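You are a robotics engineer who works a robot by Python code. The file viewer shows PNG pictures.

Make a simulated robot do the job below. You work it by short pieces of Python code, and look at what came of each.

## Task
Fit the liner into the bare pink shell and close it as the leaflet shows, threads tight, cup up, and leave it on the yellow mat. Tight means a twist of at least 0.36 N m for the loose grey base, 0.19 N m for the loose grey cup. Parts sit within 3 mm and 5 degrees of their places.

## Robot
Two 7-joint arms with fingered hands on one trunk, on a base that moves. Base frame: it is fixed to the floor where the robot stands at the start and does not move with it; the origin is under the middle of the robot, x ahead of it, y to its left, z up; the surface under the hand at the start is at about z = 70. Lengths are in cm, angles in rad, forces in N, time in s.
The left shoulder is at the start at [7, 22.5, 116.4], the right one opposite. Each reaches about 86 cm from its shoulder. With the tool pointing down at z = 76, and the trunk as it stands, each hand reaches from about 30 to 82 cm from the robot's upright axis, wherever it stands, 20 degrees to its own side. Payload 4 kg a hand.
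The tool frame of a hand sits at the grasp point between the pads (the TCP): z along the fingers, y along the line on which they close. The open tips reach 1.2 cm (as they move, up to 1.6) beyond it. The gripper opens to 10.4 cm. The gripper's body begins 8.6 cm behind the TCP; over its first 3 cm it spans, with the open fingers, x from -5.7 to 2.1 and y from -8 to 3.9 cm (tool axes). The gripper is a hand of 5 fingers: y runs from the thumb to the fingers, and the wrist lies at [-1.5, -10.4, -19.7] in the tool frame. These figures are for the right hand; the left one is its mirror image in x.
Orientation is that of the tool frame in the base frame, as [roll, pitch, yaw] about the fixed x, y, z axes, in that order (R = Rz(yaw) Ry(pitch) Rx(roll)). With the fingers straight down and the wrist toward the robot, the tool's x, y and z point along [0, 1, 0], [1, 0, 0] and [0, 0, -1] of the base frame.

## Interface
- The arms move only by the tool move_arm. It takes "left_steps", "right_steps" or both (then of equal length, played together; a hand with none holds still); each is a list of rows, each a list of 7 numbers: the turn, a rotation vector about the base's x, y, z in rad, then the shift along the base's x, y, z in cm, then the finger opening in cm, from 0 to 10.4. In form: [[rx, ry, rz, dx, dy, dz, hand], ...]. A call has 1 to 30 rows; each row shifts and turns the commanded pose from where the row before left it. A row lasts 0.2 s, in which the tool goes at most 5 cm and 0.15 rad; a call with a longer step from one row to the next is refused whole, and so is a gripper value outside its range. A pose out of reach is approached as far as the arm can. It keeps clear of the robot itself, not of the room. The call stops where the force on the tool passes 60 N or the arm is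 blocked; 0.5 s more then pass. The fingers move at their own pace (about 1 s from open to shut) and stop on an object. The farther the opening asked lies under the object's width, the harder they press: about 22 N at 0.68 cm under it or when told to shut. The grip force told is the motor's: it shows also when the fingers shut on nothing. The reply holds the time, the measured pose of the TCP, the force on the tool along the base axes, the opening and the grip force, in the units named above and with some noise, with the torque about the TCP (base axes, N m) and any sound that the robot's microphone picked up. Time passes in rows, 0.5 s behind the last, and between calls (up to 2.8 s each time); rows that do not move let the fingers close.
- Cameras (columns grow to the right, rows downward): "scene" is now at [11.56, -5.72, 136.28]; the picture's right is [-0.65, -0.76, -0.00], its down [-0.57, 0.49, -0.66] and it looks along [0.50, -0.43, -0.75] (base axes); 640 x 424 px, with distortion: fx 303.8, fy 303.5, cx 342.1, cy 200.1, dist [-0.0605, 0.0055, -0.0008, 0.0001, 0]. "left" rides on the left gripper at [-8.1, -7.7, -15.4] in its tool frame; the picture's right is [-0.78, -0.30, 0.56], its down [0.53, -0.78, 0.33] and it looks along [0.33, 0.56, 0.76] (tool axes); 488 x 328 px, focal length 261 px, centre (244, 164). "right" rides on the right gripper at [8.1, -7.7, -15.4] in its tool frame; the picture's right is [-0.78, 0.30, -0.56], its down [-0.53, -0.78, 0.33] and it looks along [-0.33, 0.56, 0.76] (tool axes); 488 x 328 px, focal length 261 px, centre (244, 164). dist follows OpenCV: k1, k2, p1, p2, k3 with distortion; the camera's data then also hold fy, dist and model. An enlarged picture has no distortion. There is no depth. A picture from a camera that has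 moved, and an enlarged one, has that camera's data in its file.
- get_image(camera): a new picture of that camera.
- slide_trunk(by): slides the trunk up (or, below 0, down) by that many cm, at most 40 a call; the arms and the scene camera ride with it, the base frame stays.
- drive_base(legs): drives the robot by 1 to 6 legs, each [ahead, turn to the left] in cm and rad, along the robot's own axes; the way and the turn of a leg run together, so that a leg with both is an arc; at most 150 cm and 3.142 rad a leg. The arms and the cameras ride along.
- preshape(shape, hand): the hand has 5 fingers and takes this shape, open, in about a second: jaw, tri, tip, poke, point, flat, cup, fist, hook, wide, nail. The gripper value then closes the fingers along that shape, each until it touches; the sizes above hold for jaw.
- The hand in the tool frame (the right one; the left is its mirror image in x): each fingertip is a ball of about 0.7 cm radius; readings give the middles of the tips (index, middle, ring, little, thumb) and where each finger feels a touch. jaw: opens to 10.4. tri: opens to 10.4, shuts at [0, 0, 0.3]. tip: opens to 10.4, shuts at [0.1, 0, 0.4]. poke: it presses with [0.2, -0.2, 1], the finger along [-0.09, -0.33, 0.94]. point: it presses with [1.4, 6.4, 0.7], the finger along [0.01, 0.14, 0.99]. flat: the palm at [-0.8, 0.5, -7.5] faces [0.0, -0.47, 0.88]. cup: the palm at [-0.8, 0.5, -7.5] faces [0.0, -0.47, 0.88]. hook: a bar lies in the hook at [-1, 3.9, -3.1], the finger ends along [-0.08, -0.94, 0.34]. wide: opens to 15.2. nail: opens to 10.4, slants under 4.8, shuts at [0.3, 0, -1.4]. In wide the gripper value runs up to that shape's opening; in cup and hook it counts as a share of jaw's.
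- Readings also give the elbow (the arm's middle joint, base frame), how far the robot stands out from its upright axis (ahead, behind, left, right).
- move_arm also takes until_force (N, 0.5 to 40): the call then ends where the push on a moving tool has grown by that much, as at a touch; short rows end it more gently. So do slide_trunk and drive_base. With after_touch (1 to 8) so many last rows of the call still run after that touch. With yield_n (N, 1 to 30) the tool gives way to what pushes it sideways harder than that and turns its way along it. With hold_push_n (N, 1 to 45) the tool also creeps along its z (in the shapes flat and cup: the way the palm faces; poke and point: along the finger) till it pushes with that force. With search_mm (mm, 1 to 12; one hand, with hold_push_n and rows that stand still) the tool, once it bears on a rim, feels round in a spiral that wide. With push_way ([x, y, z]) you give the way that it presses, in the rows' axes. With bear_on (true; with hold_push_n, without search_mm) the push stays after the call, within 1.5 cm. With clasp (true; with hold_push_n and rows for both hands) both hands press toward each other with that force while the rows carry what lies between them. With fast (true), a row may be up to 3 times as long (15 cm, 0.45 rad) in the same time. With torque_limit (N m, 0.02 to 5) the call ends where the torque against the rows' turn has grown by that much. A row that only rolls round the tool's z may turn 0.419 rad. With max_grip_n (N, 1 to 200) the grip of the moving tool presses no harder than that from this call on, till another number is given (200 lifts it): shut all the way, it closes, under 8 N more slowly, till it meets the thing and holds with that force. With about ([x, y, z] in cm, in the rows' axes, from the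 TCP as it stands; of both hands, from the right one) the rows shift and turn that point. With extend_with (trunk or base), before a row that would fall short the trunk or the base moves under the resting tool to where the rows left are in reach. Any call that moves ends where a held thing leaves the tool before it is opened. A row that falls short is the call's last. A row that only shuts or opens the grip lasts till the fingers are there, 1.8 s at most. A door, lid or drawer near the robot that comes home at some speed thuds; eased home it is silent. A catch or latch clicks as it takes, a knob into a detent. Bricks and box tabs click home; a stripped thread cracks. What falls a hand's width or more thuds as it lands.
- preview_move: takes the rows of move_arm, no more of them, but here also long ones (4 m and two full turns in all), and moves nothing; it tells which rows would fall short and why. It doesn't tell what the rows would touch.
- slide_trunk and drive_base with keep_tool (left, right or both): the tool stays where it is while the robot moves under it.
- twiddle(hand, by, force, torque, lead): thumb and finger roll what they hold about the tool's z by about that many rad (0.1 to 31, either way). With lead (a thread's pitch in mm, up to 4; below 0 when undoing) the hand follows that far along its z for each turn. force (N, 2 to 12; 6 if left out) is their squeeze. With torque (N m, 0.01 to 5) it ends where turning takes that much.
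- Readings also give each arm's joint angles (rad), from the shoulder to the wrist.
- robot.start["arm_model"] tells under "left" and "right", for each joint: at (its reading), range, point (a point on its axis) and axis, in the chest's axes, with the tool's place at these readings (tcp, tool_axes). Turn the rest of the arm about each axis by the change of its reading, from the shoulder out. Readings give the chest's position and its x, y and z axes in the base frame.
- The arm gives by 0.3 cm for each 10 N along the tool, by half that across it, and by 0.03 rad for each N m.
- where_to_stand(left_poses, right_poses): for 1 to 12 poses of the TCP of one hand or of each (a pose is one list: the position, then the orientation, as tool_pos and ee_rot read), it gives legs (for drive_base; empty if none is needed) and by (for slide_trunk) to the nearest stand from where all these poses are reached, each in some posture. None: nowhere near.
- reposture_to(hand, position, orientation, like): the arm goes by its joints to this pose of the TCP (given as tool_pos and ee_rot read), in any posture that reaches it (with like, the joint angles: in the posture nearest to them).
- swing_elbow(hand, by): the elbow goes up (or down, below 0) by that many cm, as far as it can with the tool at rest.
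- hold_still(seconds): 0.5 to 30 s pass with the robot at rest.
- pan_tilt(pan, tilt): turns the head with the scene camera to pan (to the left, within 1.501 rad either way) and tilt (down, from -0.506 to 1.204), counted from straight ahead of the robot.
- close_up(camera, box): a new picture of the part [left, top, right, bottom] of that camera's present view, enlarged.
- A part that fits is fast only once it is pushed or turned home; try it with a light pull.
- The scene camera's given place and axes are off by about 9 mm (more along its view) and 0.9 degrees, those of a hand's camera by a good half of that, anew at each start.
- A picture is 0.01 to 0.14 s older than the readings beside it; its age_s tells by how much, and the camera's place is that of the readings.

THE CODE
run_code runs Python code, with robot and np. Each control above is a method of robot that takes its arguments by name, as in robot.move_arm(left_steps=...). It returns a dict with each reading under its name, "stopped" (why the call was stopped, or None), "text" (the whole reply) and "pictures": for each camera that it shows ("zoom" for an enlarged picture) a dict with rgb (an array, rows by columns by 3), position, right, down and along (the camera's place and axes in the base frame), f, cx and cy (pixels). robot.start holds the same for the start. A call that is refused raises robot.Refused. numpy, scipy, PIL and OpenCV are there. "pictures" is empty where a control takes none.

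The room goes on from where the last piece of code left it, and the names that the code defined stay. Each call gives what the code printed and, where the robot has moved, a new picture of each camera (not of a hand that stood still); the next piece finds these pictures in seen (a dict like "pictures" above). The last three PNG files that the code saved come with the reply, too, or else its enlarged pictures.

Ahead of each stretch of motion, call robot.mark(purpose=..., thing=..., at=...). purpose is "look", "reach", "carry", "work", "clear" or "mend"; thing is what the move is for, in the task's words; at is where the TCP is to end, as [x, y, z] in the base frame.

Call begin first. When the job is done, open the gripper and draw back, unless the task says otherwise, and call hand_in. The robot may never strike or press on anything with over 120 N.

Request:
begin()

```text
The code runs in /workdir/runs/start0.
time: 0.0
left_tool_pos: [62.06, -4.09, 109.78]
left_ee_rot: [-3.141, 0.001, 1.571]
left_wrist_force: [0.2, -0.6, 0.3]
left_wrist_torque: [0.03, 0.0, 0.0]
left_width: 10.34
left_grasp_force: 0.1
left_shape: jaw
left_fingertips: [[-0.63, 5.84, 0.31], [1.03, 5.9, 0.38], [2.79, 5.91, 0.0], [4.3, 5.61, -1.91], [0.03, -5.85, 0.23]]
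left_joint angles: [1.703, 0.131, -1.346, 1.333, -2.098, 1.585, -2.002]
left_elbow: [39.46, 24.67, 121.22]
right_tool_pos: [22.45, -69.23, 98.73]
right_ee_rot: [-3.141, -0.001, 1.571]
right_wrist_force: [1.0, 0.5, 0.1]
right_wrist_torque: [0.03, 0.03, 0.0]
right_width: 10.33
right_grasp_force: 0.0
right_shape: jaw
right_fingertips: [[0.58, 5.82, 0.35], [-1.13, 5.82, 0.34], [-2.77, 5.91, 0.0], [-4.34, 5.7, -1.95], [0.09, -5.89, 0.25]]
right_joint angles: [0.602, 2.288, -1.407, 1.553, -0.119, 0.742, 1.768]
right_elbow: [-4.53, -48.39, 133.09]
trunk travel left (down, up): [-65.9, 28.1]
robot x, y, heading: [-0.04, -0.14, -0.0]
stands out: [69.6, 27.0, 31.9, 75.7]
chest position: [0.01, -0.0, 116.44]
chest axes: [[1.0, 0.0, -0.0001], [0.0, 1.0, 0.0002], [0.0001, -0.0002, 1.0]]
head pan, tilt: [-0.714, 0.852]
at 0 s; pictures: scene, right, left
```

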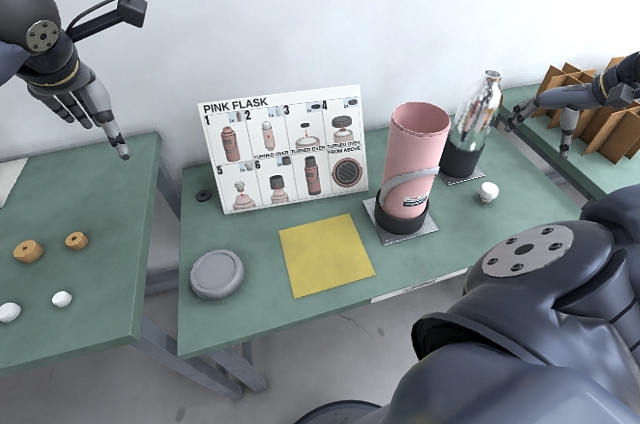

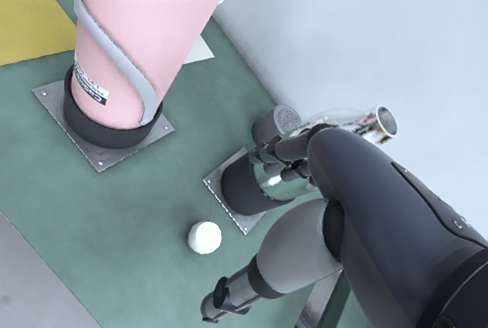

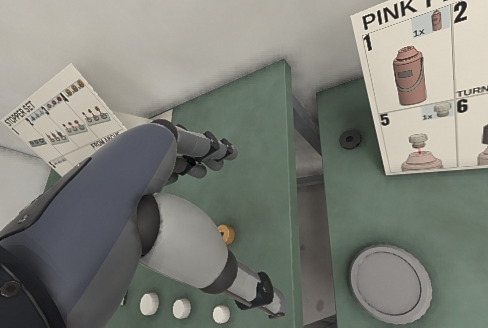

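```python
from PIL import Image
import cv2, json
def save(p,name):
    Image.fromarray(p['rgb']).save(name)
r=robot.close_up(camera='scene',box=[190,75,380,220])
print(r['text'])
print(r['pictures'].keys())
p=r['pictures']['zoom']; print({k:v for k,v in p.items() if k!='rgb'}, p['rgb'].shape)
save(p,'leaf.png')
print(robot.start.keys())
for k,v in robot.start['pictures'].items(): print(k,{a:b for a,b in v.items() if a!='rgb'})
print(robot.start['arm_model'])
```

```text
2.84 times; it has an f, cx and cy of its own
dict_keys(['zoom'])
{'position': array([ 11.56,  -5.72, 136.28]), 'right': array([-6.548e-01, -7.558e-01, -1.000e-04]), 'down': array([-0.5687,  0.4927, -0.6587]), 'along': array([ 0.4979, -0.4312, -0.7524]), 'f': 863.0, 'cx': 487.1, 'cy': 364.5, 'age_s': 0.043} (422, 640, 3)
dict_keys(['stopped', 'text', 'time', 'left_tool_pos', 'left_ee_rot', 'left_wrist_force', 'left_wrist_torque', 'left_width', 'left_grasp_force', 'left_shape', 'left_fingertips', 'left_joint angles', 'left_elbow', 'right_tool_pos', 'right_ee_rot', 'right_wrist_force', 'right_wrist_torque', 'right_width', 'right_grasp_force', 'right_shape', 'right_fingertips', 'right_joint angles', 'right_elbow', 'trunk travel left (down, up)', 'robot x, y, heading', 'stands out', 'chest position', 'chest axes', 'head pan, tilt', 'pictures', 'arm_model'])
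scene {'position': array([ 11.56,  -5.72, 136.28]), 'right': array([-6.548e-01, -7.558e-01, -1.000e-04]), 'down': array([-0.5687,  0.4927, -0.6587]), 'along': array([ 0.4979, -0.4312, -0.7524]), 'f': 303.8, 'cx': 342.1, 'cy': 200.1, 'fy': 303.5, 'dist': array([-0.0605,  0.0055, -0.0008,  0.0001,  0.    ]), 'model': 'radial', 'age_s': 0.043}
right {'position': array([ 14.84, -61.15, 114.26]), 'right': array([ 0.2958, -0.7766,  0.5561]), 'down': array([-0.7774, -0.5341, -0.3323]), 'along': array([ 0.555 , -0.334 , -0.7618]), 'f': 261.3, 'cx': 244.0, 'cy': 164.0, 'age_s': 0.02}
left {'position': array([ 54.32, -12.19, 125.17]), 'right': array([-0.2959, -0.7763, -0.5567]), 'down': array([-0.778,  0.534, -0.331]), 'along': array([ 0.5542,  0.3351, -0.762 ]), 'f': 261.3, 'cx': 244.0, 'cy': 164.0, 'age_s': 0.037}
{'left': {'at': [1.70414, 0.1316, -1.34635, 1.33326, -2.09823, 1.58406, -2.00172], 'range': [[-1.15192, 2.96706], [-0.40143, 2.56563], [-2.56563, 2.56563], [0.03491, 2.51327], [-2.86234, 2.86234], [-2.00713, 2.00713], [-3.00197, 3.00197]], 'point': [[6.98, 15.53, 0.0], [6.98, 22.53, 0.0], [16.71, 23.83, 1.31], [39.6, 24.93, 4.83], [44.7, 16.63, 7.57], [51.56, -2.52, 13.1], [54.87, -2.52, 8.71]], 'axis': [[0.0, -1.0, 0.0002], [-0.133, 0.0002, 0.9911], [-0.9825, -0.1313, -0.1318], [0.1586, -0.2209, -0.9623], [-0.3257, 0.9084, -0.2622], [0.7255, 0.418, 0.5467], [-0.6019, 0.0001, 0.7986]], 'slides': [False, False, False, False, False, False, False], 'tcp': [62.01, -4.03, -6.62], 'tool_axes': [[-0.0002, 1.0, -0.0003], [1.0, 0.0002, 0.0001], [0.0001, -0.0003, -1.0]]}, 'right': {'at': [0.60231, 2.289, -1.40621, 1.55247, -0.11938, 0.74194, 1.76749], 'range': [[-1.15192, 2.96706], [-0.40143, 2.56563], [-2.56563, 2.56563], [0.03491, 2.51327], [-2.86234, 2.86234], [-2.00713, 2.00713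], [-3.00197, 3.00197]], 'point': [[6.98, -15.47, 0.01], [6.98, -22.47, 0.01], [3.29, -29.93, 5.38], [-4.21, -48.62, 16.87], [0.47, -56.67, 12.93], [12.05, -70.65, 2.19], [15.36, -70.65, -2.2]], 'axis': [[0.0, -1.0, 0.0002], [-0.824, -0.0001, -0.5666], [-0.3728, -0.7529, 0.5423], [0.7429, 0.108, 0.6606], [0.5491, -0.6629, -0.5091], [0.7832, 0.1955, 0.5902], [0.6019, -0.0002, -0.7986]], 'slides': [False, False, False, False, False, False, False], 'tcp': [22.49, -69.15, -17.53], 'tool_axes': [[0.0001, 1.0, -0.0003], [1.0, -0.0001, 0.0001], [0.0001, -0.0003, -1.0]]}}
at 0 s; pictures: leaf.png
```

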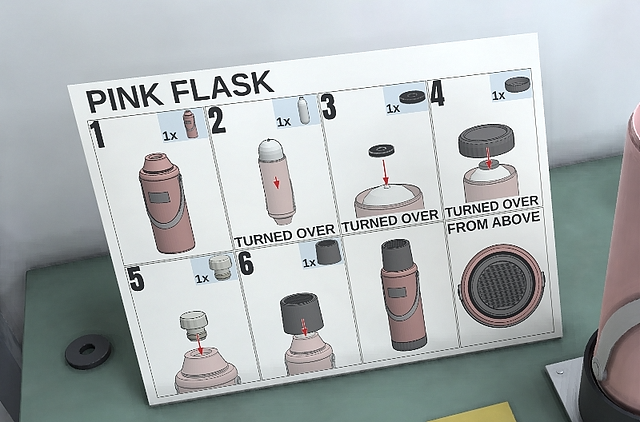

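```python
def zoom(cam,box,name):
    r=robot.close_up(camera=cam,box=box)
    p=r['pictures']['zoom']; save(p,name); return p
z1=zoom('scene',[200,100,290,160],'a.png')
z2=zoom('scene',[280,90,370,150],'b.png')
z3=zoom('scene',[210,150,300,215],'c.png')
```

```text
at 0 s; pictures: a.png, b.png, c.png
```

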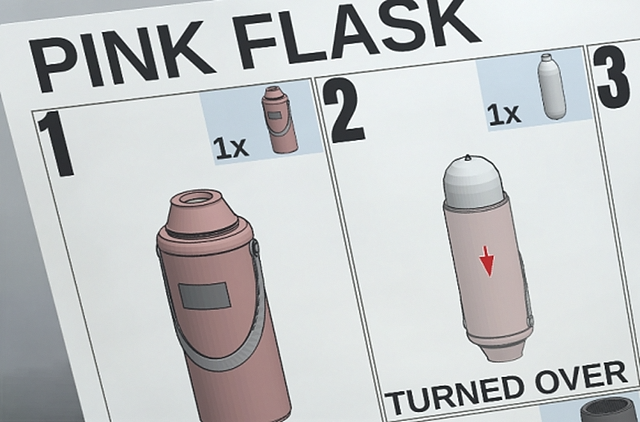

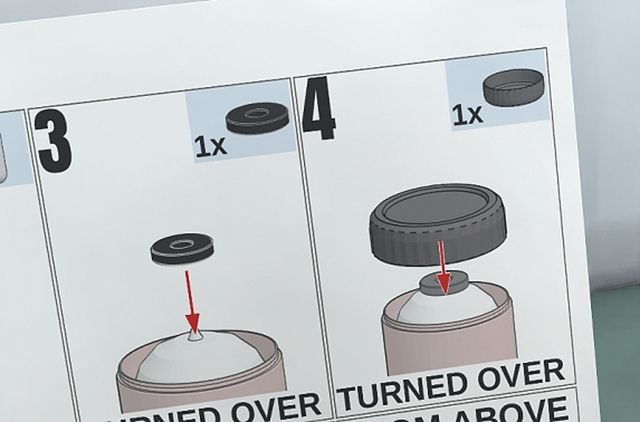

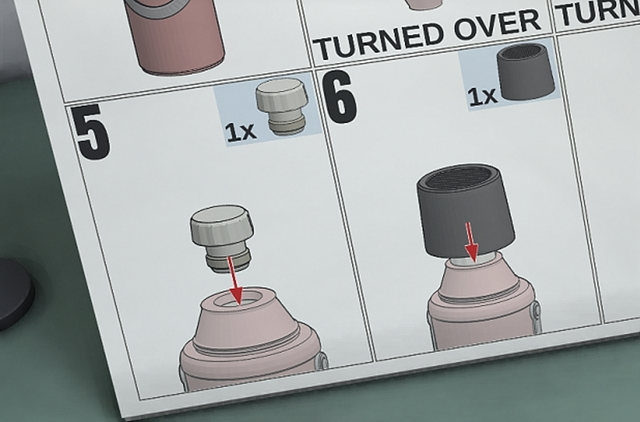

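```python
z4=zoom('scene',[280,140,375,205],'a.png')
z5=zoom('scene',[330,90,490,255],'b.png')
z6=zoom('scene',[410,55,540,215],'c.png')
```

```text
at 0 s; pictures: a.png, b.png, c.png
```

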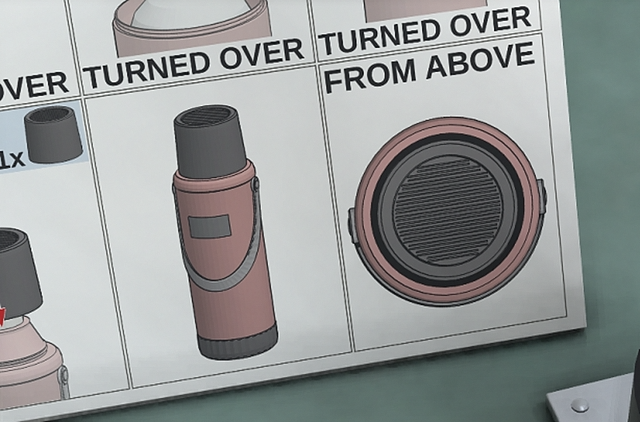

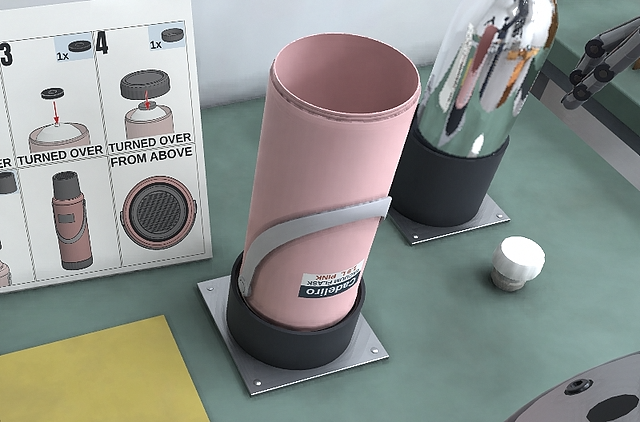

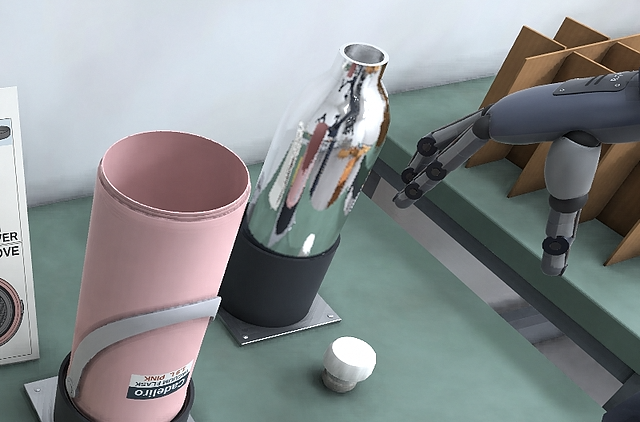

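```python
zr1=zoom('right',[170,80,420,260],'a.png')
zr2=zoom('right',[10,0,250,180],'b.png')
zl1=zoom('left',[300,110,488,328],'c.png')
```

```text
at 0 s; pictures: a.png, b.png, c.png
```

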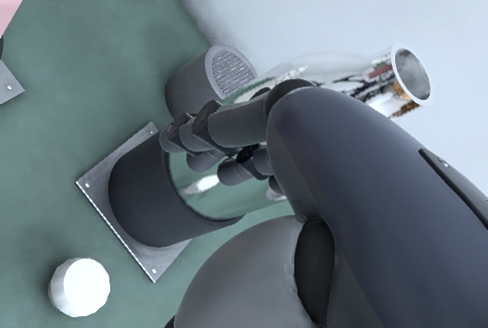

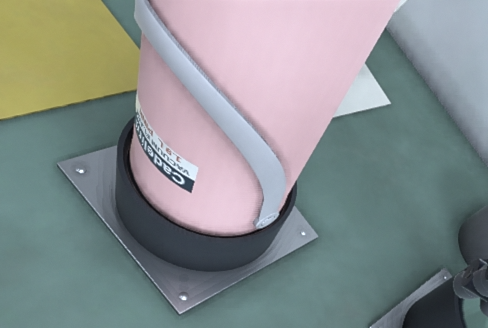

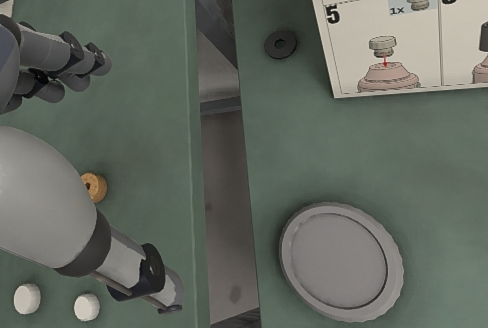

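```python
from scipy.spatial.transform import Rotation as Rot
from scipy.optimize import least_squares
np.set_printoptions(precision=2,suppress=True)
def axes(p):
    M=np.array([p['right'],p['down'],p['along']],float).T
    U,_,Vt=np.linalg.svd(M); return U@Vt
def ray(p,u,v):
    if 'dist' in p and p['dist'] is not None:
        K=np.array([[p['f'],0,p['cx']],[0,p.get('fy',p['f']),p['cy']],[0,0,1]],float)
        x,y=cv2.undistortPoints(np.array([[[u,v]]],float),K,np.array(p['dist'],float))[0,0]
    else:
        x,y=(u-p['cx'])/p['f'],(v-p['cy'])/p['f']
    d=axes(p)@np.array([x,y,1.]); return np.array(p['position'],float),d/np.linalg.norm(d)
def onz(p,u,v,z):
    o,d=ray(p,u,v); return o+d*(z-o[2])/d[2]
def proj(p,P):
    P=np.atleast_2d(np.array(P,float)); c=(P-np.array(p['position']))@axes(p)
    if 'dist' in p and p['dist'] is not None:
        K=np.array([[p['f'],0,p['cx']],[0,p.get('fy',p['f']),p['cy']],[0,0,1]],float)
        return cv2.projectPoints(c,np.zeros(3),np.zeros(3),K,np.array(p['dist'],float))[0][:,0]
    return np.stack([p['f']*c[:,0]/c[:,2]+p['cx'],p['f']*c[:,1]/c[:,2]+p['cy']],1)
def tri(*obs):
    A=np.zeros((3,3));b=np.zeros(3);rs=[]
    for p,u,v in obs:
        o,d=ray(p,u,v);M=np.eye(3)-np.outer(d,d);A+=M;b+=M@o;rs.append((o,M))
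    X=np.linalg.solve(A,b); return X,[round(float(np.linalg.norm(M@(X-o))),2) for o,M in rs]
S0=robot.start['pictures']['scene'];R0=robot.start['pictures']['right'];L0=robot.start['pictures']['left']
print('plate corner near-right', tri((z5,388,356),(zr2,179,313)))
print('plate corner near-left', tri((z5,249,394),(zr2,57,163)))
print('liner plate near right', tri((z6,341,319),(zr1,153,281)))
print('liner plate near left', tri((z6,241,344),(zr1,76,181)))
print('stopper top', tri((z6,350,354),(zr1,80,287)))
print('liner mouth', tri((z6,364,54),(zr1,412,74)))
print('ring', tri((p,87,349),(zl1,282,44)))
print('base', tri((S0,216,272),(zl1,340,262)))
print('leaflet corner', tri((p,149,404),(zl1,335,97)))
for n,uv in dict(m1=(279,230),m2=(349,214),m3=(375,274),m4=(295,298),t1=(178,357),t2=(182,167),t3=(466,272)).items(): print(n,onz(S0,*uv,70))
```

```text
plate corner near-right (array([ 30.77, -57.62,  68.25]), [0.31, 0.31])
plate corner near-left (array([ 37.28, -42.6 ,  68.2 ]), [0.35, 0.35])
liner plate near right (array([ 34.16, -87.63,  67.63]), [0.22, 0.22])
liner plate near left (array([ 39.8 , -74.19,  67.78]), [0.18, 0.18])
stopper top (array([ 28.5 , -77.75,  72.2 ]), [0.53, 0.53])
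liner mouth (array([ 42.21, -82.79, 101.06]), [0.2, 0.2])
ring (array([ 82.91, -13.84,  71.14]), [0.24, 0.24])
base (array([55.71, -5.6 , 73.03]), [0.28, 0.28])
leaflet corner (array([ 72.64, -15.35,  70.63]), [0.19, 0.19])
m1 [ 58.43 -23.96  70.  ]
m2 [ 50.26 -41.78  70.  ]
m3 [ 32.42 -34.22  70.  ]
m4 [ 40.03 -16.19  70.  ]
t1 [45.1   9.65 70.  ]
t2 [100.54 -13.56  70.  ]
t3 [ 18.14 -51.23  70.  ]
at 0 s; pictures: none, as the robot has not moved
```

```python
zleaf=p
# leaflet corners in 3D (plane from bottom edge + known rectangle shape)
cs=np.array([[68,84],[538,33],[563,336],[149,404]],float)
def res(x):
    R=Rot.from_rotvec(x[:3]).as_matrix(); w,h=x[6],x[7]
    P=np.array([[0,h,0],[w,h,0],[w,0,0],[0,0,0]])@R.T+x[3:6]
    return np.r_[(proj(zleaf,P)-cs).ravel(),10*(x[5]-70.2)]
R_=np.array([[-0.39,-0.92,0],[0.92*.4,-.39*.4,.92],np.cross([-0.39,-0.92,0],[0.92*.4,-.39*.4,.92])]).T
s=least_squares(res,np.r_[Rot.from_matrix(R_).as_rotvec(),72,-15,70,40,28]);print(s.x,s.fun)
Rl=Rot.from_rotvec(s.x[:3]).as_matrix();w,h=s.x[6:];print(Rl)
LP=np.array([[0,h,0],[w,h,0],[w,0,0],[0,0,0]])@Rl.T+s.x[3:6];print(LP)
def rect(pz,x0,x1,y0,y1,k,name):
    xs=np.arange(x0,x1,1/k);ys=np.arange(y1,y0,-1/k);X,Y=np.meshgrid(xs,ys)
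    P=np.stack([X.ravel(),Y.ravel(),0*X.ravel()],1)@Rl.T+s.x[3:6]
    uv=proj(pz,P).reshape(X.shape+(2,)).astype(np.float32)
    Image.fromarray(cv2.remap(pz['rgb'],uv[...,0],uv[...,1],cv2.INTER_CUBIC)).save(name)
za=robot.close_up(camera='scene',box=[240,95,330,160])['pictures']['zoom']
zb=robot.close_up(camera='scene',box=[280,95,370,160])['pictures']['zoom']
rect(za,w*.25,w*.5,h*.42,h*.9,70,'a.png')
rect(zb,w*.49,w*.99,h*.42,h*.8,55,'b.png')
rect(zleaf,0,w,0,h,25,'c.png')
```

```text
[  0.64  -1.05  -1.85  73.07 -15.22  70.2   42.12  29.95] [ 0.03  0.02  0.02 -0.03 -0.03 -0.   -0.03  0.01  0.  ]
[[-0.47  0.44 -0.76]
 [-0.88 -0.24  0.4 ]
 [-0.01  0.86  0.5 ]]
[[ 86.33 -22.48  96.06]
 [ 66.51 -59.65  95.79]
 [ 53.25 -52.39  69.93]
 [ 73.07 -15.22  70.2 ]]
at 0 s; pictures: a.png, b.png, c.png
```

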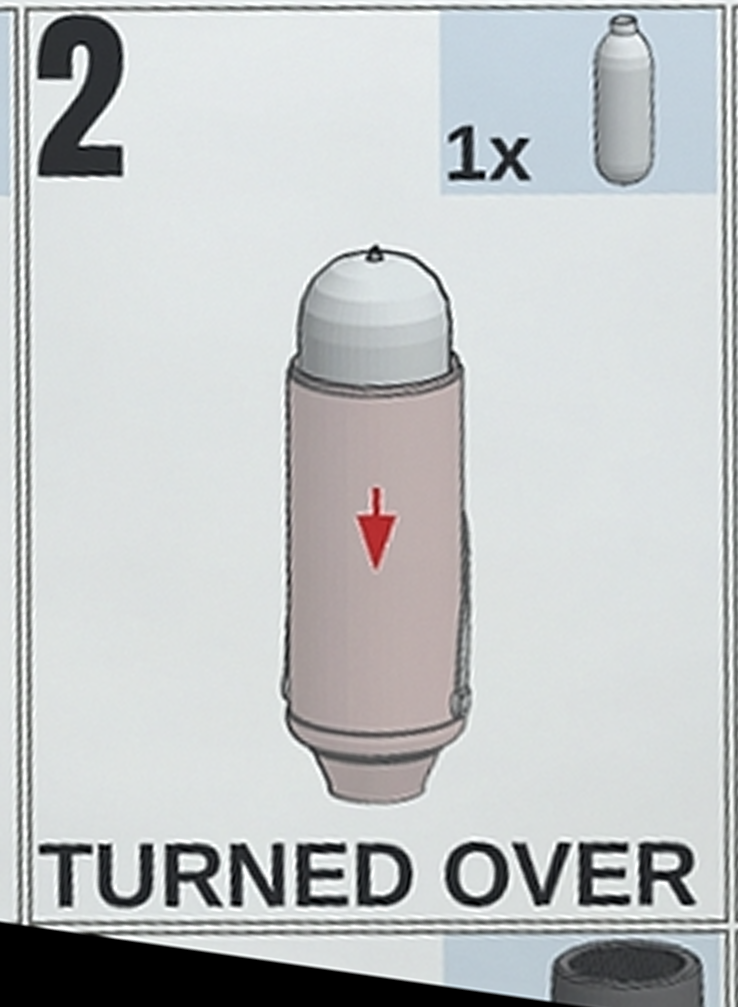

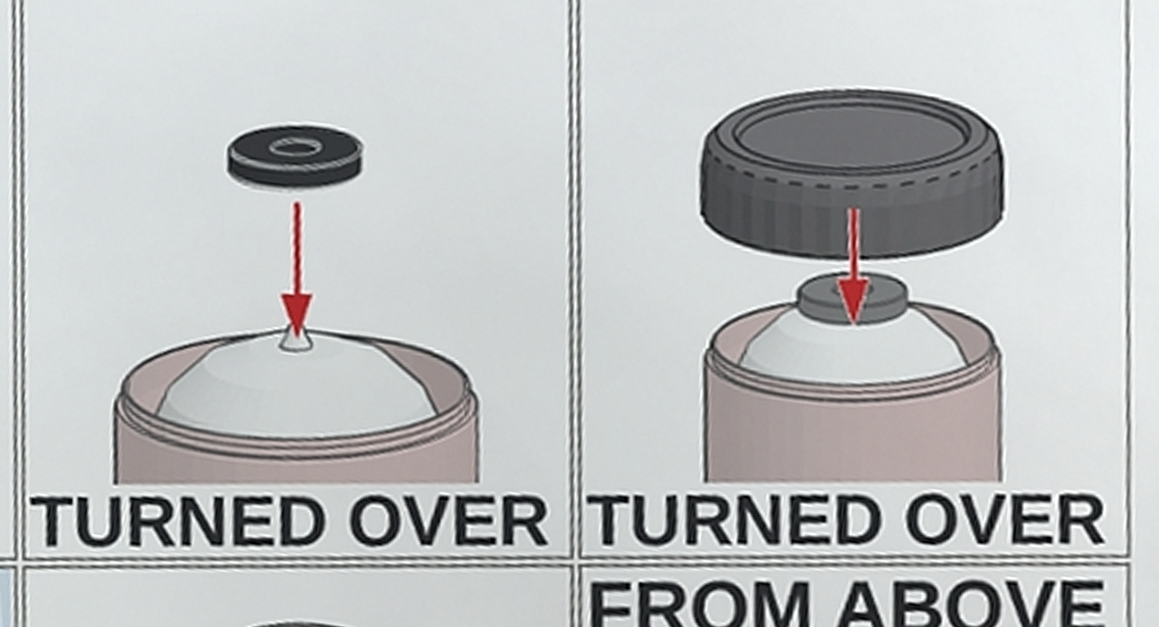

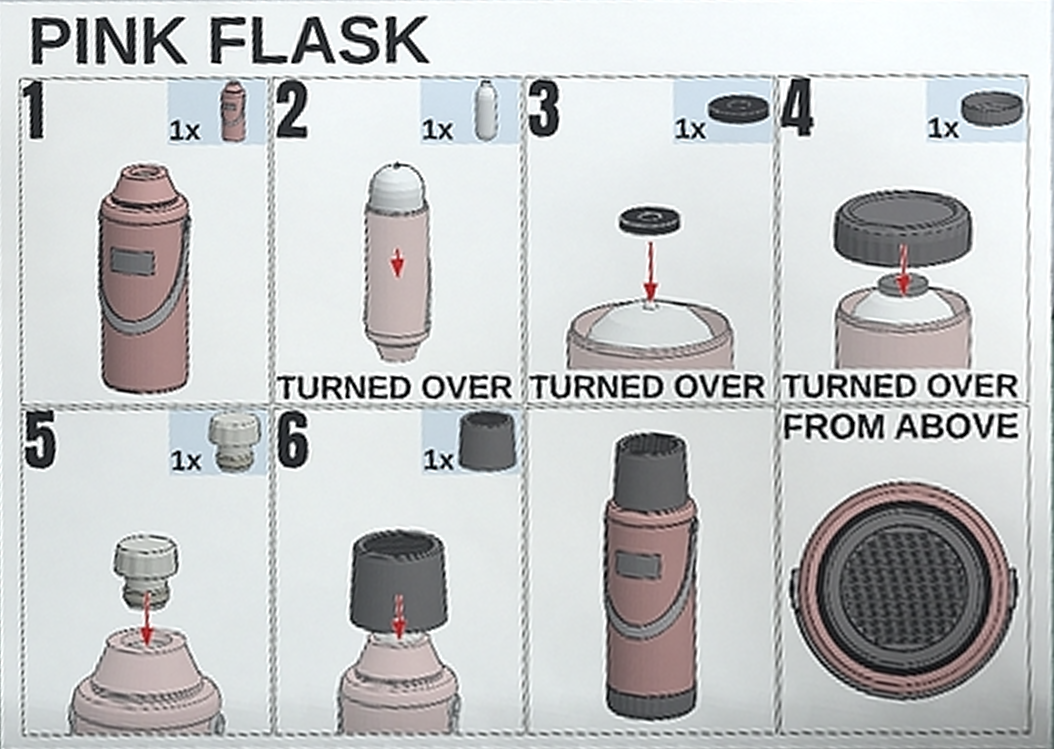

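```python
AM=robot.start['arm_model']
def rodr(a,t):
    K=np.array([[0,-a[2],a[1]],[a[2],0,-a[0]],[-a[1],a[0],0]]);return np.eye(3)+np.sin(t)*K+(1-np.cos(t))*K@K
MOD={}
for h_ in AM:
    m=AM[h_];ax=np.array(m['axis'],float);ax/=np.linalg.norm(ax,axis=1)[:,None]
    U,_,Vt=np.linalg.svd(np.array(m['tool_axes']).T)
    MOD[h_]=dict(at=np.array(m['at']),rng=np.array(m['range']),pt=np.array(m['point']),ax=ax,tcp=np.array(m['tcp']),R=U@Vt)
def fk(h,q):
    m=MOD[h];R=np.eye(3);t=np.zeros(3);P=[];A=[]
    for i in range(7):
        P.append(R@m['pt'][i]+t);A.append(R@m['ax'][i])
        Ri=rodr(m['ax'][i],q[i]-m['at'][i]);t=t+R@(m['pt'][i]-Ri@m['pt'][i]);R=R@Ri
    return R@m['tcp']+t,R@m['R'],np.array(P),np.array(A)
for h_ in MOD:
    a,b,P,A=fk(h_,np.zeros(7));print(h_,a,'\n',b,'\n',P,'\n',A)
def circ_fit(obs,x0):
    # obs: list of (pic, [uv...]) on a horizontal circle; x=(cx,cy,z,r)
    def res(x):
        return np.concatenate([[np.linalg.norm(onz(p,u,v,x[2])[:2]-x[:2])-x[3] for u,v in uv] for p,uv in obs])
    return least_squares(res,x0).x
def linedist(p,u,v,c):
    o,d=ray(p,u,v);n=np.array([-d[1],d[0]])/np.hypot(d[0],d[1]);return (np.array(c)-o[:2])@n
def cyl_fit(obs,x0):
    def res(x): return [abs(linedist(p,u,v,x[:2]))-x[2] for p,u,v in obs]
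    s=least_squares(res,x0);return s.x,s.fun
print('shell',cyl_fit([(z5,267,100),(z5,252,200),(z5,412,120),(z5,397,170),(zr2,139,60),(zr2,395,10),(zr2,320,142)],[41,-53,6]))
for z in (99,100,101,102,103):
    pts=np.array([onz(z5,u,v,z) for u,v in [(274,68),(300,39),(342,33),(390,45),(419,80),(400,107),(360,113),(300,97)]])
    s=least_squares(lambda x:np.linalg.norm(pts[:,:2]-x[:2],axis=1)-x[2],[41,-53,6]);print(z,s.x)
zc=zoom('scene',[430,62,520,190],'a.png')
zd=zoom('right',[235,95,325,155],'b.png')
ze=zoom('scene',[380,95,460,150],'c.png')
```

```text
left [  3.45  21.   -86.04] 
 [[-0.   0.8 -0.6]
 [ 1.  -0.  -0. ]
 [-0.  -0.6 -0.8]] 
 [[  6.98  15.53   0.  ]
 [  6.98  22.53  -0.  ]
 [  6.99  22.53  -9.91]
 [  8.99  22.52 -33.  ]
 [  6.98  22.52 -42.92]
 [  6.98  22.52 -64.  ]
 [  6.98  22.51 -69.5 ]] 
 [[ 0. -1.  0.]
 [ 1.  0.  0.]
 [-0.  0.  1.]
 [ 0. -1.  0.]
 [-0.  0.  1.]
 [-0. -1.  0.]
 [-0.  0.  1.]]
right [  3.46 -20.98 -86.03] 
 [[ 0.   0.8 -0.6]
 [ 1.  -0.  -0. ]
 [-0.  -0.6 -0.8]] 
 [[  6.98 -15.47   0.01]
 [  6.98 -22.47   0.01]
 [  6.98 -22.47  -9.89]
 [  8.98 -22.47 -32.99]
 [  6.98 -22.48 -42.91]
 [  6.99 -22.48 -64.  ]
 [  6.99 -22.48 -69.5 ]] 
 [[ 0. -1.  0.]
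 [-1.  0. -0.]
 [ 0. -0. -1.]
 [-0. -1.  0.]
 [ 0. -0. -1.]
 [-0. -1.  0.]
 [ 0. -0. -1.]]
shell (array([ 41.38, -53.18,   6.14]), array([-0.08, -0.01, -0.12, -0.03,  0.13, -0.07,  0.19]))
99 [ 43.16 -55.98   6.08]
100 [ 42.32 -54.63   5.91]
101 [ 41.47 -53.29   5.75]
102 [ 40.62 -51.94   5.59]
103 [ 39.77 -50.59   5.43]
at 0 s; pictures: a.png, b.png, c.png
```

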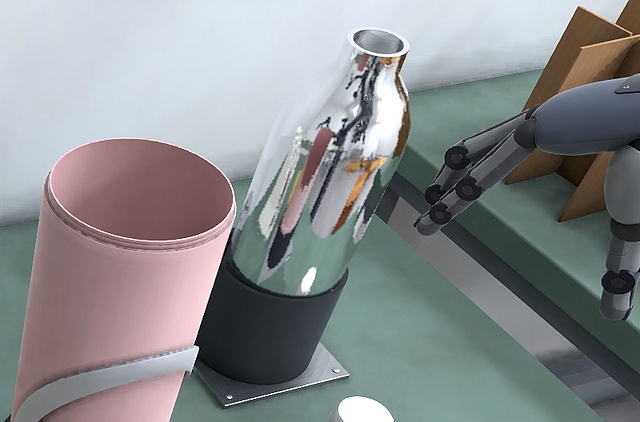

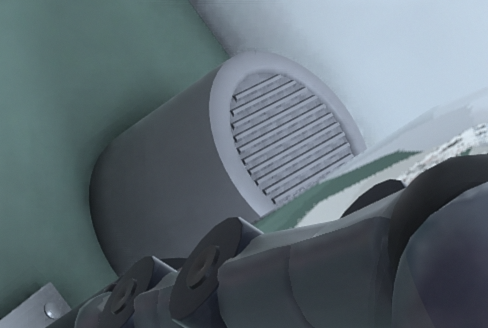

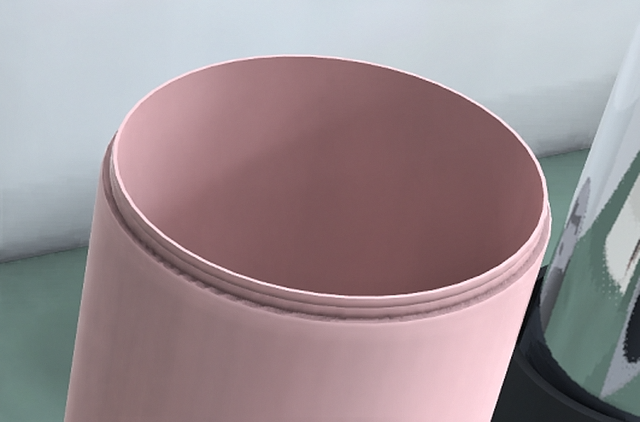

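```python
def Rof(r,h): return Rot.from_euler('xyz',r[h+'_ee_rot']).as_matrix()
def tips(r,h): return np.array(r[h+'_fingertips'])@Rof(r,h).T+np.array(r[h+'_tool_pos'])
def overlay(p,name,pts=None,polys=(),rad=None,k=1):
    im=np.ascontiguousarray(p['rgb'].copy())
    if k!=1: im=cv2.resize(im,None,fx=k,fy=k,interpolation=cv2.INTER_CUBIC)
    f=lambda uv:(np.array(uv)+.5)*k-.5
    if pts is not None:
        for P in np.atleast_2d(pts):
            uv=f(proj(p,P)[0]);d=np.linalg.norm(P-p['position'])
            c=tuple(int(round(a*16)) for a in uv)
            if max(map(abs,c))>1e6: continue
            cv2.circle(im,c,24,(255,0,0),-1,cv2.LINE_AA,4)
            if rad: cv2.circle(im,c,int(16*k*rad*p['f']/d),(255,255,0),1,cv2.LINE_AA,4)
    for Q in polys:
        uv=f(proj(p,Q));cv2.polylines(im,[np.round(uv*16).astype(np.int32)],False,(255,0,0),1,cv2.LINE_AA,4)
    Image.fromarray(im).save(name)
def circ(c,r,n=64,R=np.eye(3)):
    t=np.linspace(0,2*np.pi,n);return np.array(c)+np.stack([r*np.cos(t),r*np.sin(t),0*t],1)@R.T
st=robot.start
zf1=zoom('scene',[495,85,595,165],'a.png');overlay(zf1,'a.png',tips(st,'right'),rad=.7,k=1.5)
zf2=zoom('scene',[40,85,150,165],'b.png');overlay(zf2,'b.png',tips(st,'left'),rad=.7,k=1.5)
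overlay(R0,'c.png',tips(st,'right'),rad=.7,k=2)
```

```text
at 0 s; pictures: a.png, b.png, c.png
```

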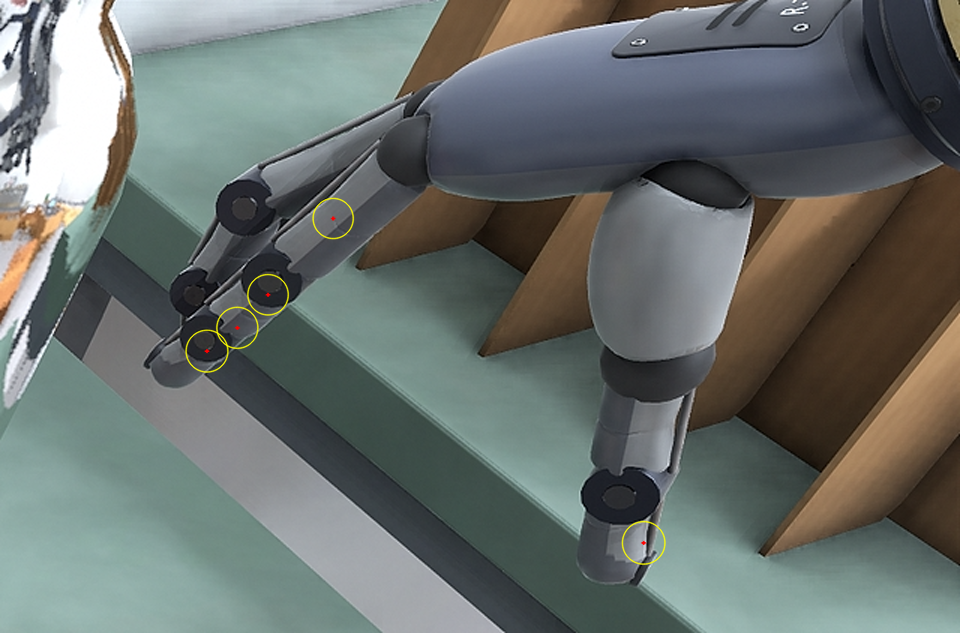

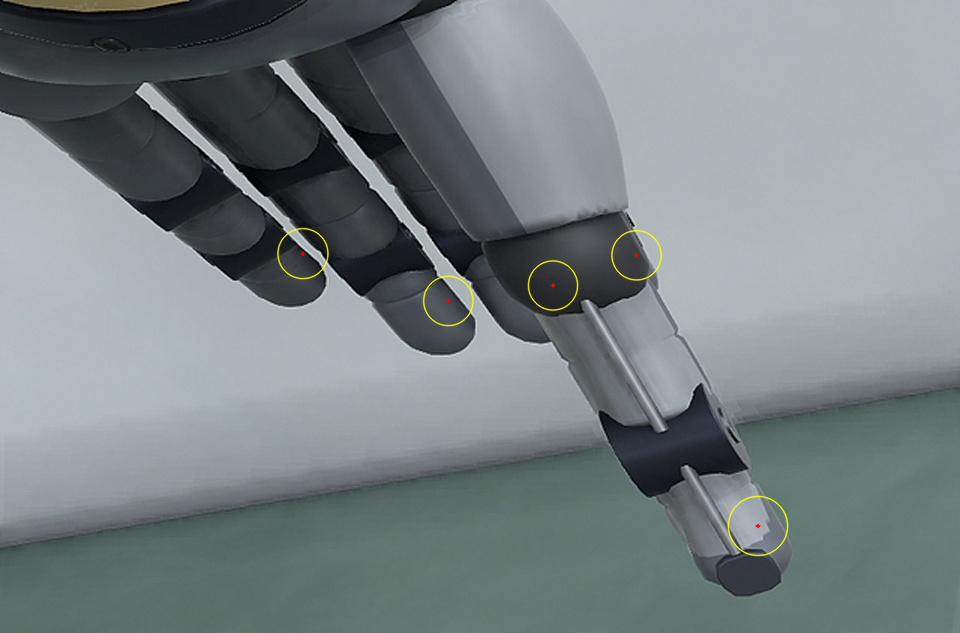

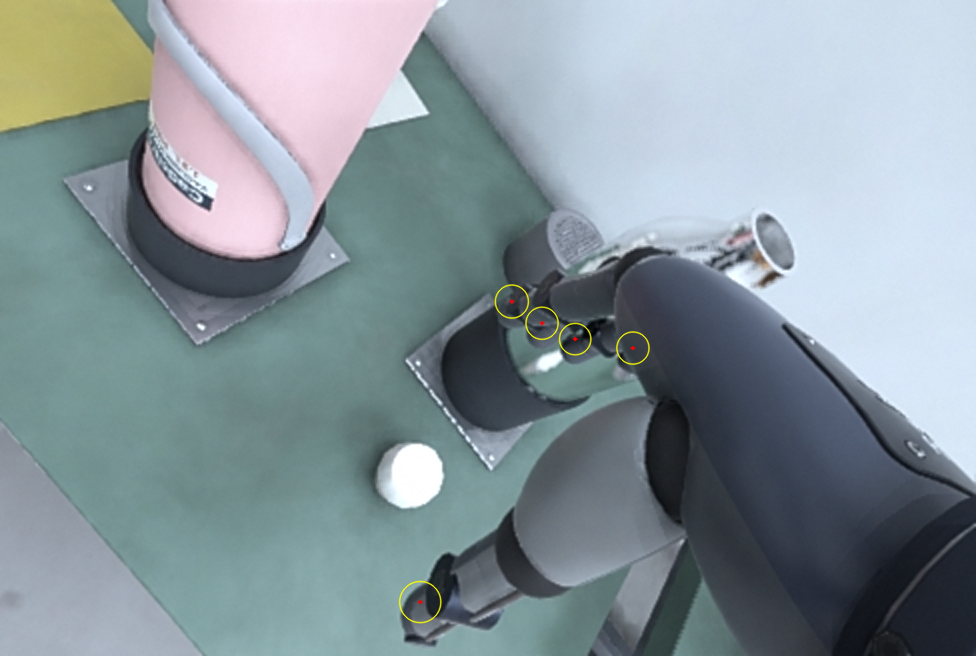

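```python
from PIL import ImageDraw
for pz in [zleaf,z1,z2,z3,z4,z5,z6,za,zb,zc,ze,zf1,zf2,S0]: pz['cam']='scene'
for pz in [zr1,zr2,zd,R0]: pz['cam']='right'
for pz in [zl1,L0]: pz['cam']='left'
def zoom(cam,box,name=None):
    r=robot.close_up(camera=cam,box=[float(b) for b in box])
    p=r['pictures']['zoom'];p['cam']=cam
    if name: save(p,name)
    return p
def snap(cam):
    p=robot.get_image(camera=cam)['pictures'][cam];p['cam']=cam;return p
def zat(cam,P,half,name=None,full=None):
    full=full or snap(cam);u,v=proj(full,P)[0];H,W=full['rgb'].shape[:2]
    hw=half*full['f']/np.linalg.norm(np.array(P)-full['position']);hh=hw*H/W
    b=[max(0,u-hw),max(0,v-hh),min(W,u+hw),min(H,v+hh)]
    return zoom(cam,[int(round(x)) for x in b],name)
def mosaic(ps,name,cols=2):
    W=640;H=430;rows=(len(ps)+cols-1)//cols;im=Image.new('RGB',(W*cols,H*rows))
    for i,p in enumerate(ps): im.paste(Image.fromarray(p['rgb']),((i%cols)*W,(i//cols)*H))
    im.save(name)
A1=zoom('scene',[355,185,445,250]);A2=zoom('right',[25,75,115,135]);A3=zoom('right',[80,115,180,180]);A4=zoom('scene',[430,155,510,210])
mosaic([A1,A2,A3,A4],'a.png')
A5=zoom('right',[185,170,285,260]);A6=zoom('scene',[180,175,260,225]);A7=zoom('left',[325,120,415,185]);A8=zoom('right',[0,15,100,80])
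mosaic([A5,A6,A7,A8],'b.png')
A9=zoom('scene',[180,240,260,305]);A10=zoom('left',[335,235,450,328]);A11=zoom('scene',[270,205,385,305]);A12=zoom('left',[335,0,425,60])
mosaic([A9,A10,A11,A12],'c.png')
```

```text
at 0 s; pictures: a.png, b.png, c.png
```

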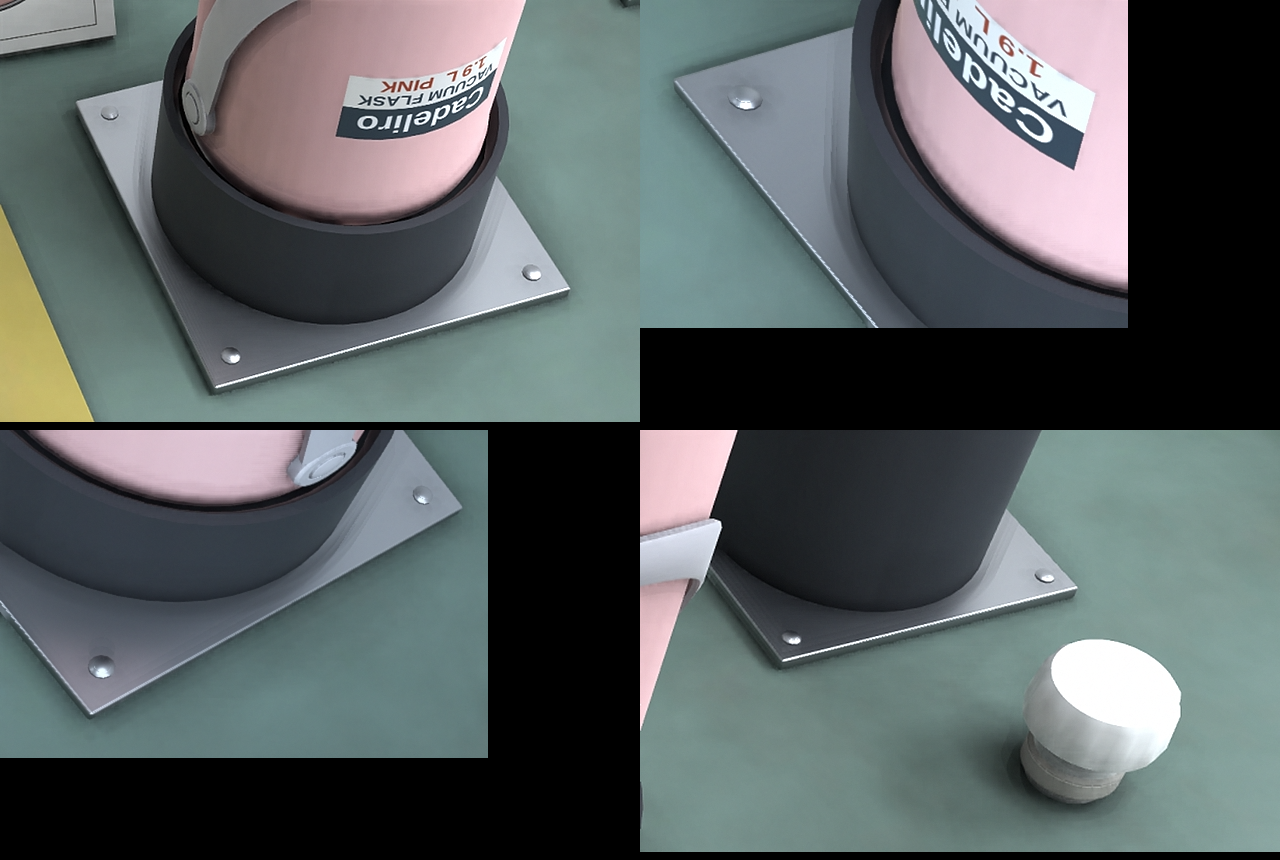

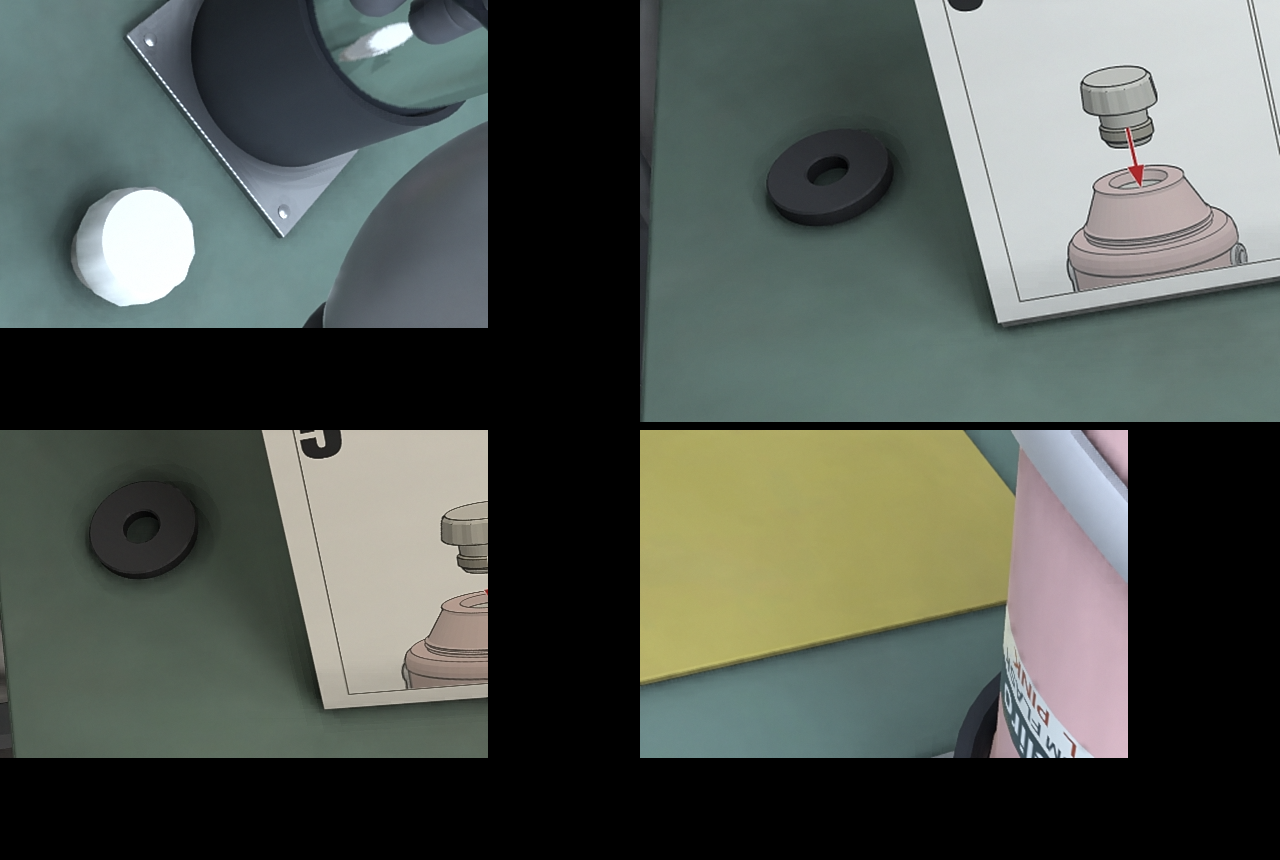

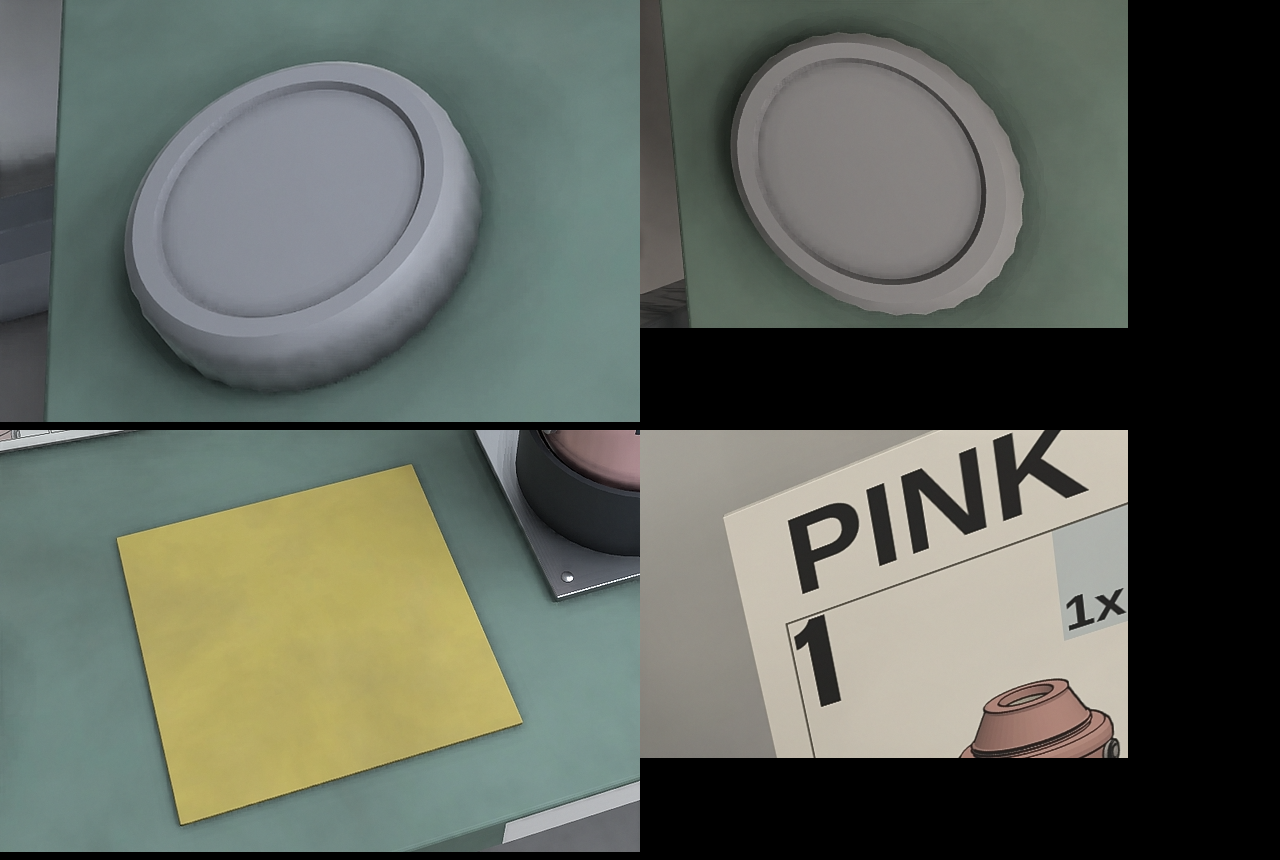

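```python
zoom('scene',[365,260,470,310],'a.png')
OBS=[]  # (name, pic, u, v, sigma_rad)
def ob(n,p,u,v,s=0.0012): OBS.append((n,p,u,v,s))
KN=[]   # known 3D points (P,pic,u,v,sigma cm)
def mo(i,u,v): return u-640*(i%2),v-430*(i//2)
ob('sNL',A1,230,355);ob('sNR',A1,532,272);ob('sFL',A1,110,113)
ob('sNL',A2,*mo(1,744,97));ob('sNR',A3,*mo(2,101,666));ob('sFR',A3,*mo(2,422,494))
ob('lNL',A4,*mo(3,791,637));ob('lNR',A4,*mo(3,1045,575));ob('lNL',A5,150,41);ob('lNR',A5,284,212)
ob('stop',A4,*mo(3,1115,683),s=.002);ob('stop',A5,148,238,s=.003)
ob('ring',A6,*mo(1,828,170));ob('ring',A7,*mo(2,142,527))
ob('leafBL',A6,*mo(1,1019,301));ob('leafBL',A7,*mo(2,348,694))
ob('leafTL',z1,32,111);ob('leafTL',A12,*mo(3,786,624))
ob('leafc',zleaf,68,84);ob('leafc',A12,*mo(3,724,518))
ob('lab',A1,336,137);ob('lab',A1,336,137)
ob('mouth',zc,378,41);ob('mouth',zr1,412,74,s=.002)
ob('m1',A11,*mo(2,117,538));ob('m2',A11,*mo(2,412,464));ob('m3',A11,*mo(2,522,722));ob('m4',A11,*mo(2,181,823))
ob('leafBR',zleaf,563,336);ob('leafBR',zr2,391,103,s=.002);ob('leafBL0',A6,*mo(1,998,323));ob('leafBL0',A7,*mo(2,324,709))
OBS=[o for o in OBS if o[0]!='lab']
tr=tips(st,'right');tl=tips(st,'left')
k15=lambda u,v:((u+.5)/1.5-.5,(v+.5)/1.5-.5)
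KN+=[(tr[0],zf1,*k15(174,366),.2),(tr[4],zf1,*k15(607,560),.25),(tl[3],zf2,*k15(293,277),.2),(tl[2],zf2,*k15(440,322),.2),(tl[4],zf2,*k15(745,552),.25)]
CAL={c:np.zeros(6) for c in('scene','left','right')}
def cor(p,cal=None):
    c=(cal or CAL)[p['cam']];M=axes(p);q=dict(p);M2=M@Rot.from_rotvec(c[3:]).as_matrix()
    q['position']=np.array(p['position'])+M@c[:3];q['right'],q['down'],q['along']=M2.T
    return q
SIG={'scene':np.r_[.5,.5,.8,[.009]*3],'left':np.r_[.3,.3,.45,[.0055]*3],'right':np.r_[.3,.3,.45,[.0055]*3]}
def camray(p,u,v):
    o,d=ray(p,u,v);M=axes(p);return o,M,M.T@d
def BA(extra=None,verbose=True,x0=None):
    names=sorted({o[0] for o in OBS});cams=list(CAL)
    pre=[(names.index(n),cams.index(p['cam']),*camray(p,u,v),s) for n,p,u,v,s in OBS]
    prek=[(P,cams.index(p['cam']),*camray(p,u,v),s) for P,p,u,v,s in KN]
    X0=[]
    for n in names:
        oo=[(cor(p),u,v) for m,p,u,v,s in OBS if m==n]
        X0.append(tri(*oo)[0] if len(oo)>1 else onz(*oo[0],70))
    def res(x):
        C=x[:18].reshape(3,6);X=x[18:-1].reshape(-1,3);Rs=[Rot.from_rotvec(c[3:]).as_matrix() for c in C];out=[]
        for i,c,o,M,d,s in pre:
            v=(M@Rs[c]).T@(X[i]-o-M@C[c,:3]);out+=list(np.cross(v/np.linalg.norm(v),d)/s)
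        for P,c,o,M,d,s in prek:
            v=(M@Rs[c]).T@(P-o-M@C[c,:3]);out+=list(np.cross(v,d)/s)
        for j,c in enumerate(cams): out+=list(C[j]/SIG[c])
        if extra: out+=list(extra(dict(zip(names,X)),x[-1]))
        return np.array(out)
    s=least_squares(res,np.r_[np.concatenate([CAL[c] for c in cams]),np.ravel(X0),70],loss='soft_l1',f_scale=2,x_scale='jac')
    for j,c in enumerate(cams): CAL[c]=s.x[6*j:6*j+6]
    X=dict(zip(names,s.x[18:-1].reshape(-1,3)))
    if verbose:
        print('cost',s.cost,'table',s.x[-1])
        for c in cams: print(c,CAL[c][:3],np.degrees(CAL[c][3:]))
        for n in names: print(n,X[n])
        e=np.linalg.norm(s.fun[:3*(len(pre)+len(prek))].reshape(-1,3),axis=1)
        print('big',[(OBS[i][0] if i<len(OBS) else 'K%d'%(i-len(OBS)),i,round(a,1)) for i,a in enumerate(e) if a>2])
    return X,s.x[-1]
def extra(X,zt):
    o=[]
    for n in('sNL','sNR','sFL','sFR','lNL','lNR'): o.append((X[n][2]-X['sNL'][2])/.03)
    o.append((X['sNL'][2]-zt-.5)/.15)
    for n in('m1','m2','m3','m4'): o.append((X[n][2]-zt-.2)/.07)
    o.append((X['ring'][2]-zt-.7)/.1);o.append((X['leafBR'][2]-X['leafBL0'][2])/.05);o.append((X['leafBL0'][2]-zt-.2)/.15)
    for a,b,c,d,sg in[('sNL','sNR','sFR','sFL',.04),('m4','m3','m2','m1',.1)]:
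        e=X[b]-X[a];n=np.array([-e[1],e[0],0]);o+=list((X[d]-X[a]-n)[:2]/sg)+list((X[c]-X[b]-n)[:2]/sg)
    return o
X,ZT=BA(extra)
```

```text
cost 259.23428830246485 table 69.34108553648646
scene [ 0.49 -0.09 -0.45] [0.19 0.09 0.06]
left [ 0.01 -0.36 -0.27] [ 0.41 -0.11  0.04]
right [ 0.25 -0.54 -0.05] [-0.18 -0.25 -0.01]
lNL [ 39.34 -74.8   69.74]
lNR [ 34.62 -86.04  69.74]
leafBL [ 73.28 -16.8   70.39]
leafBL0 [ 73.48 -15.85  69.64]
leafBR [ 64.87 -64.54  69.65]
leafTL [ 85.13 -23.15  93.33]
leafc [ 86.76 -23.06  96.19]
m1 [ 58.57 -24.57  69.54]
m2 [ 50.6  -43.07  69.55]
m3 [ 32.13 -35.09  69.54]
m4 [ 40.1  -16.62  69.54]
mouth [ 41.   -81.44 102.26]
ring [ 84.37 -14.34  70.04]
sFL [ 49.89 -49.74  69.74]
sFR [ 44.46 -62.36  69.74]
sNL [ 37.26 -44.31  69.74]
sNR [ 31.84 -56.94  69.74]
stop [ 28.09 -77.06  74.59]
big [('leafBR', 26, np.float64(92.9)), ('leafBR', 27, np.float64(27.4))]
at 0 s; pictures: a.png
```

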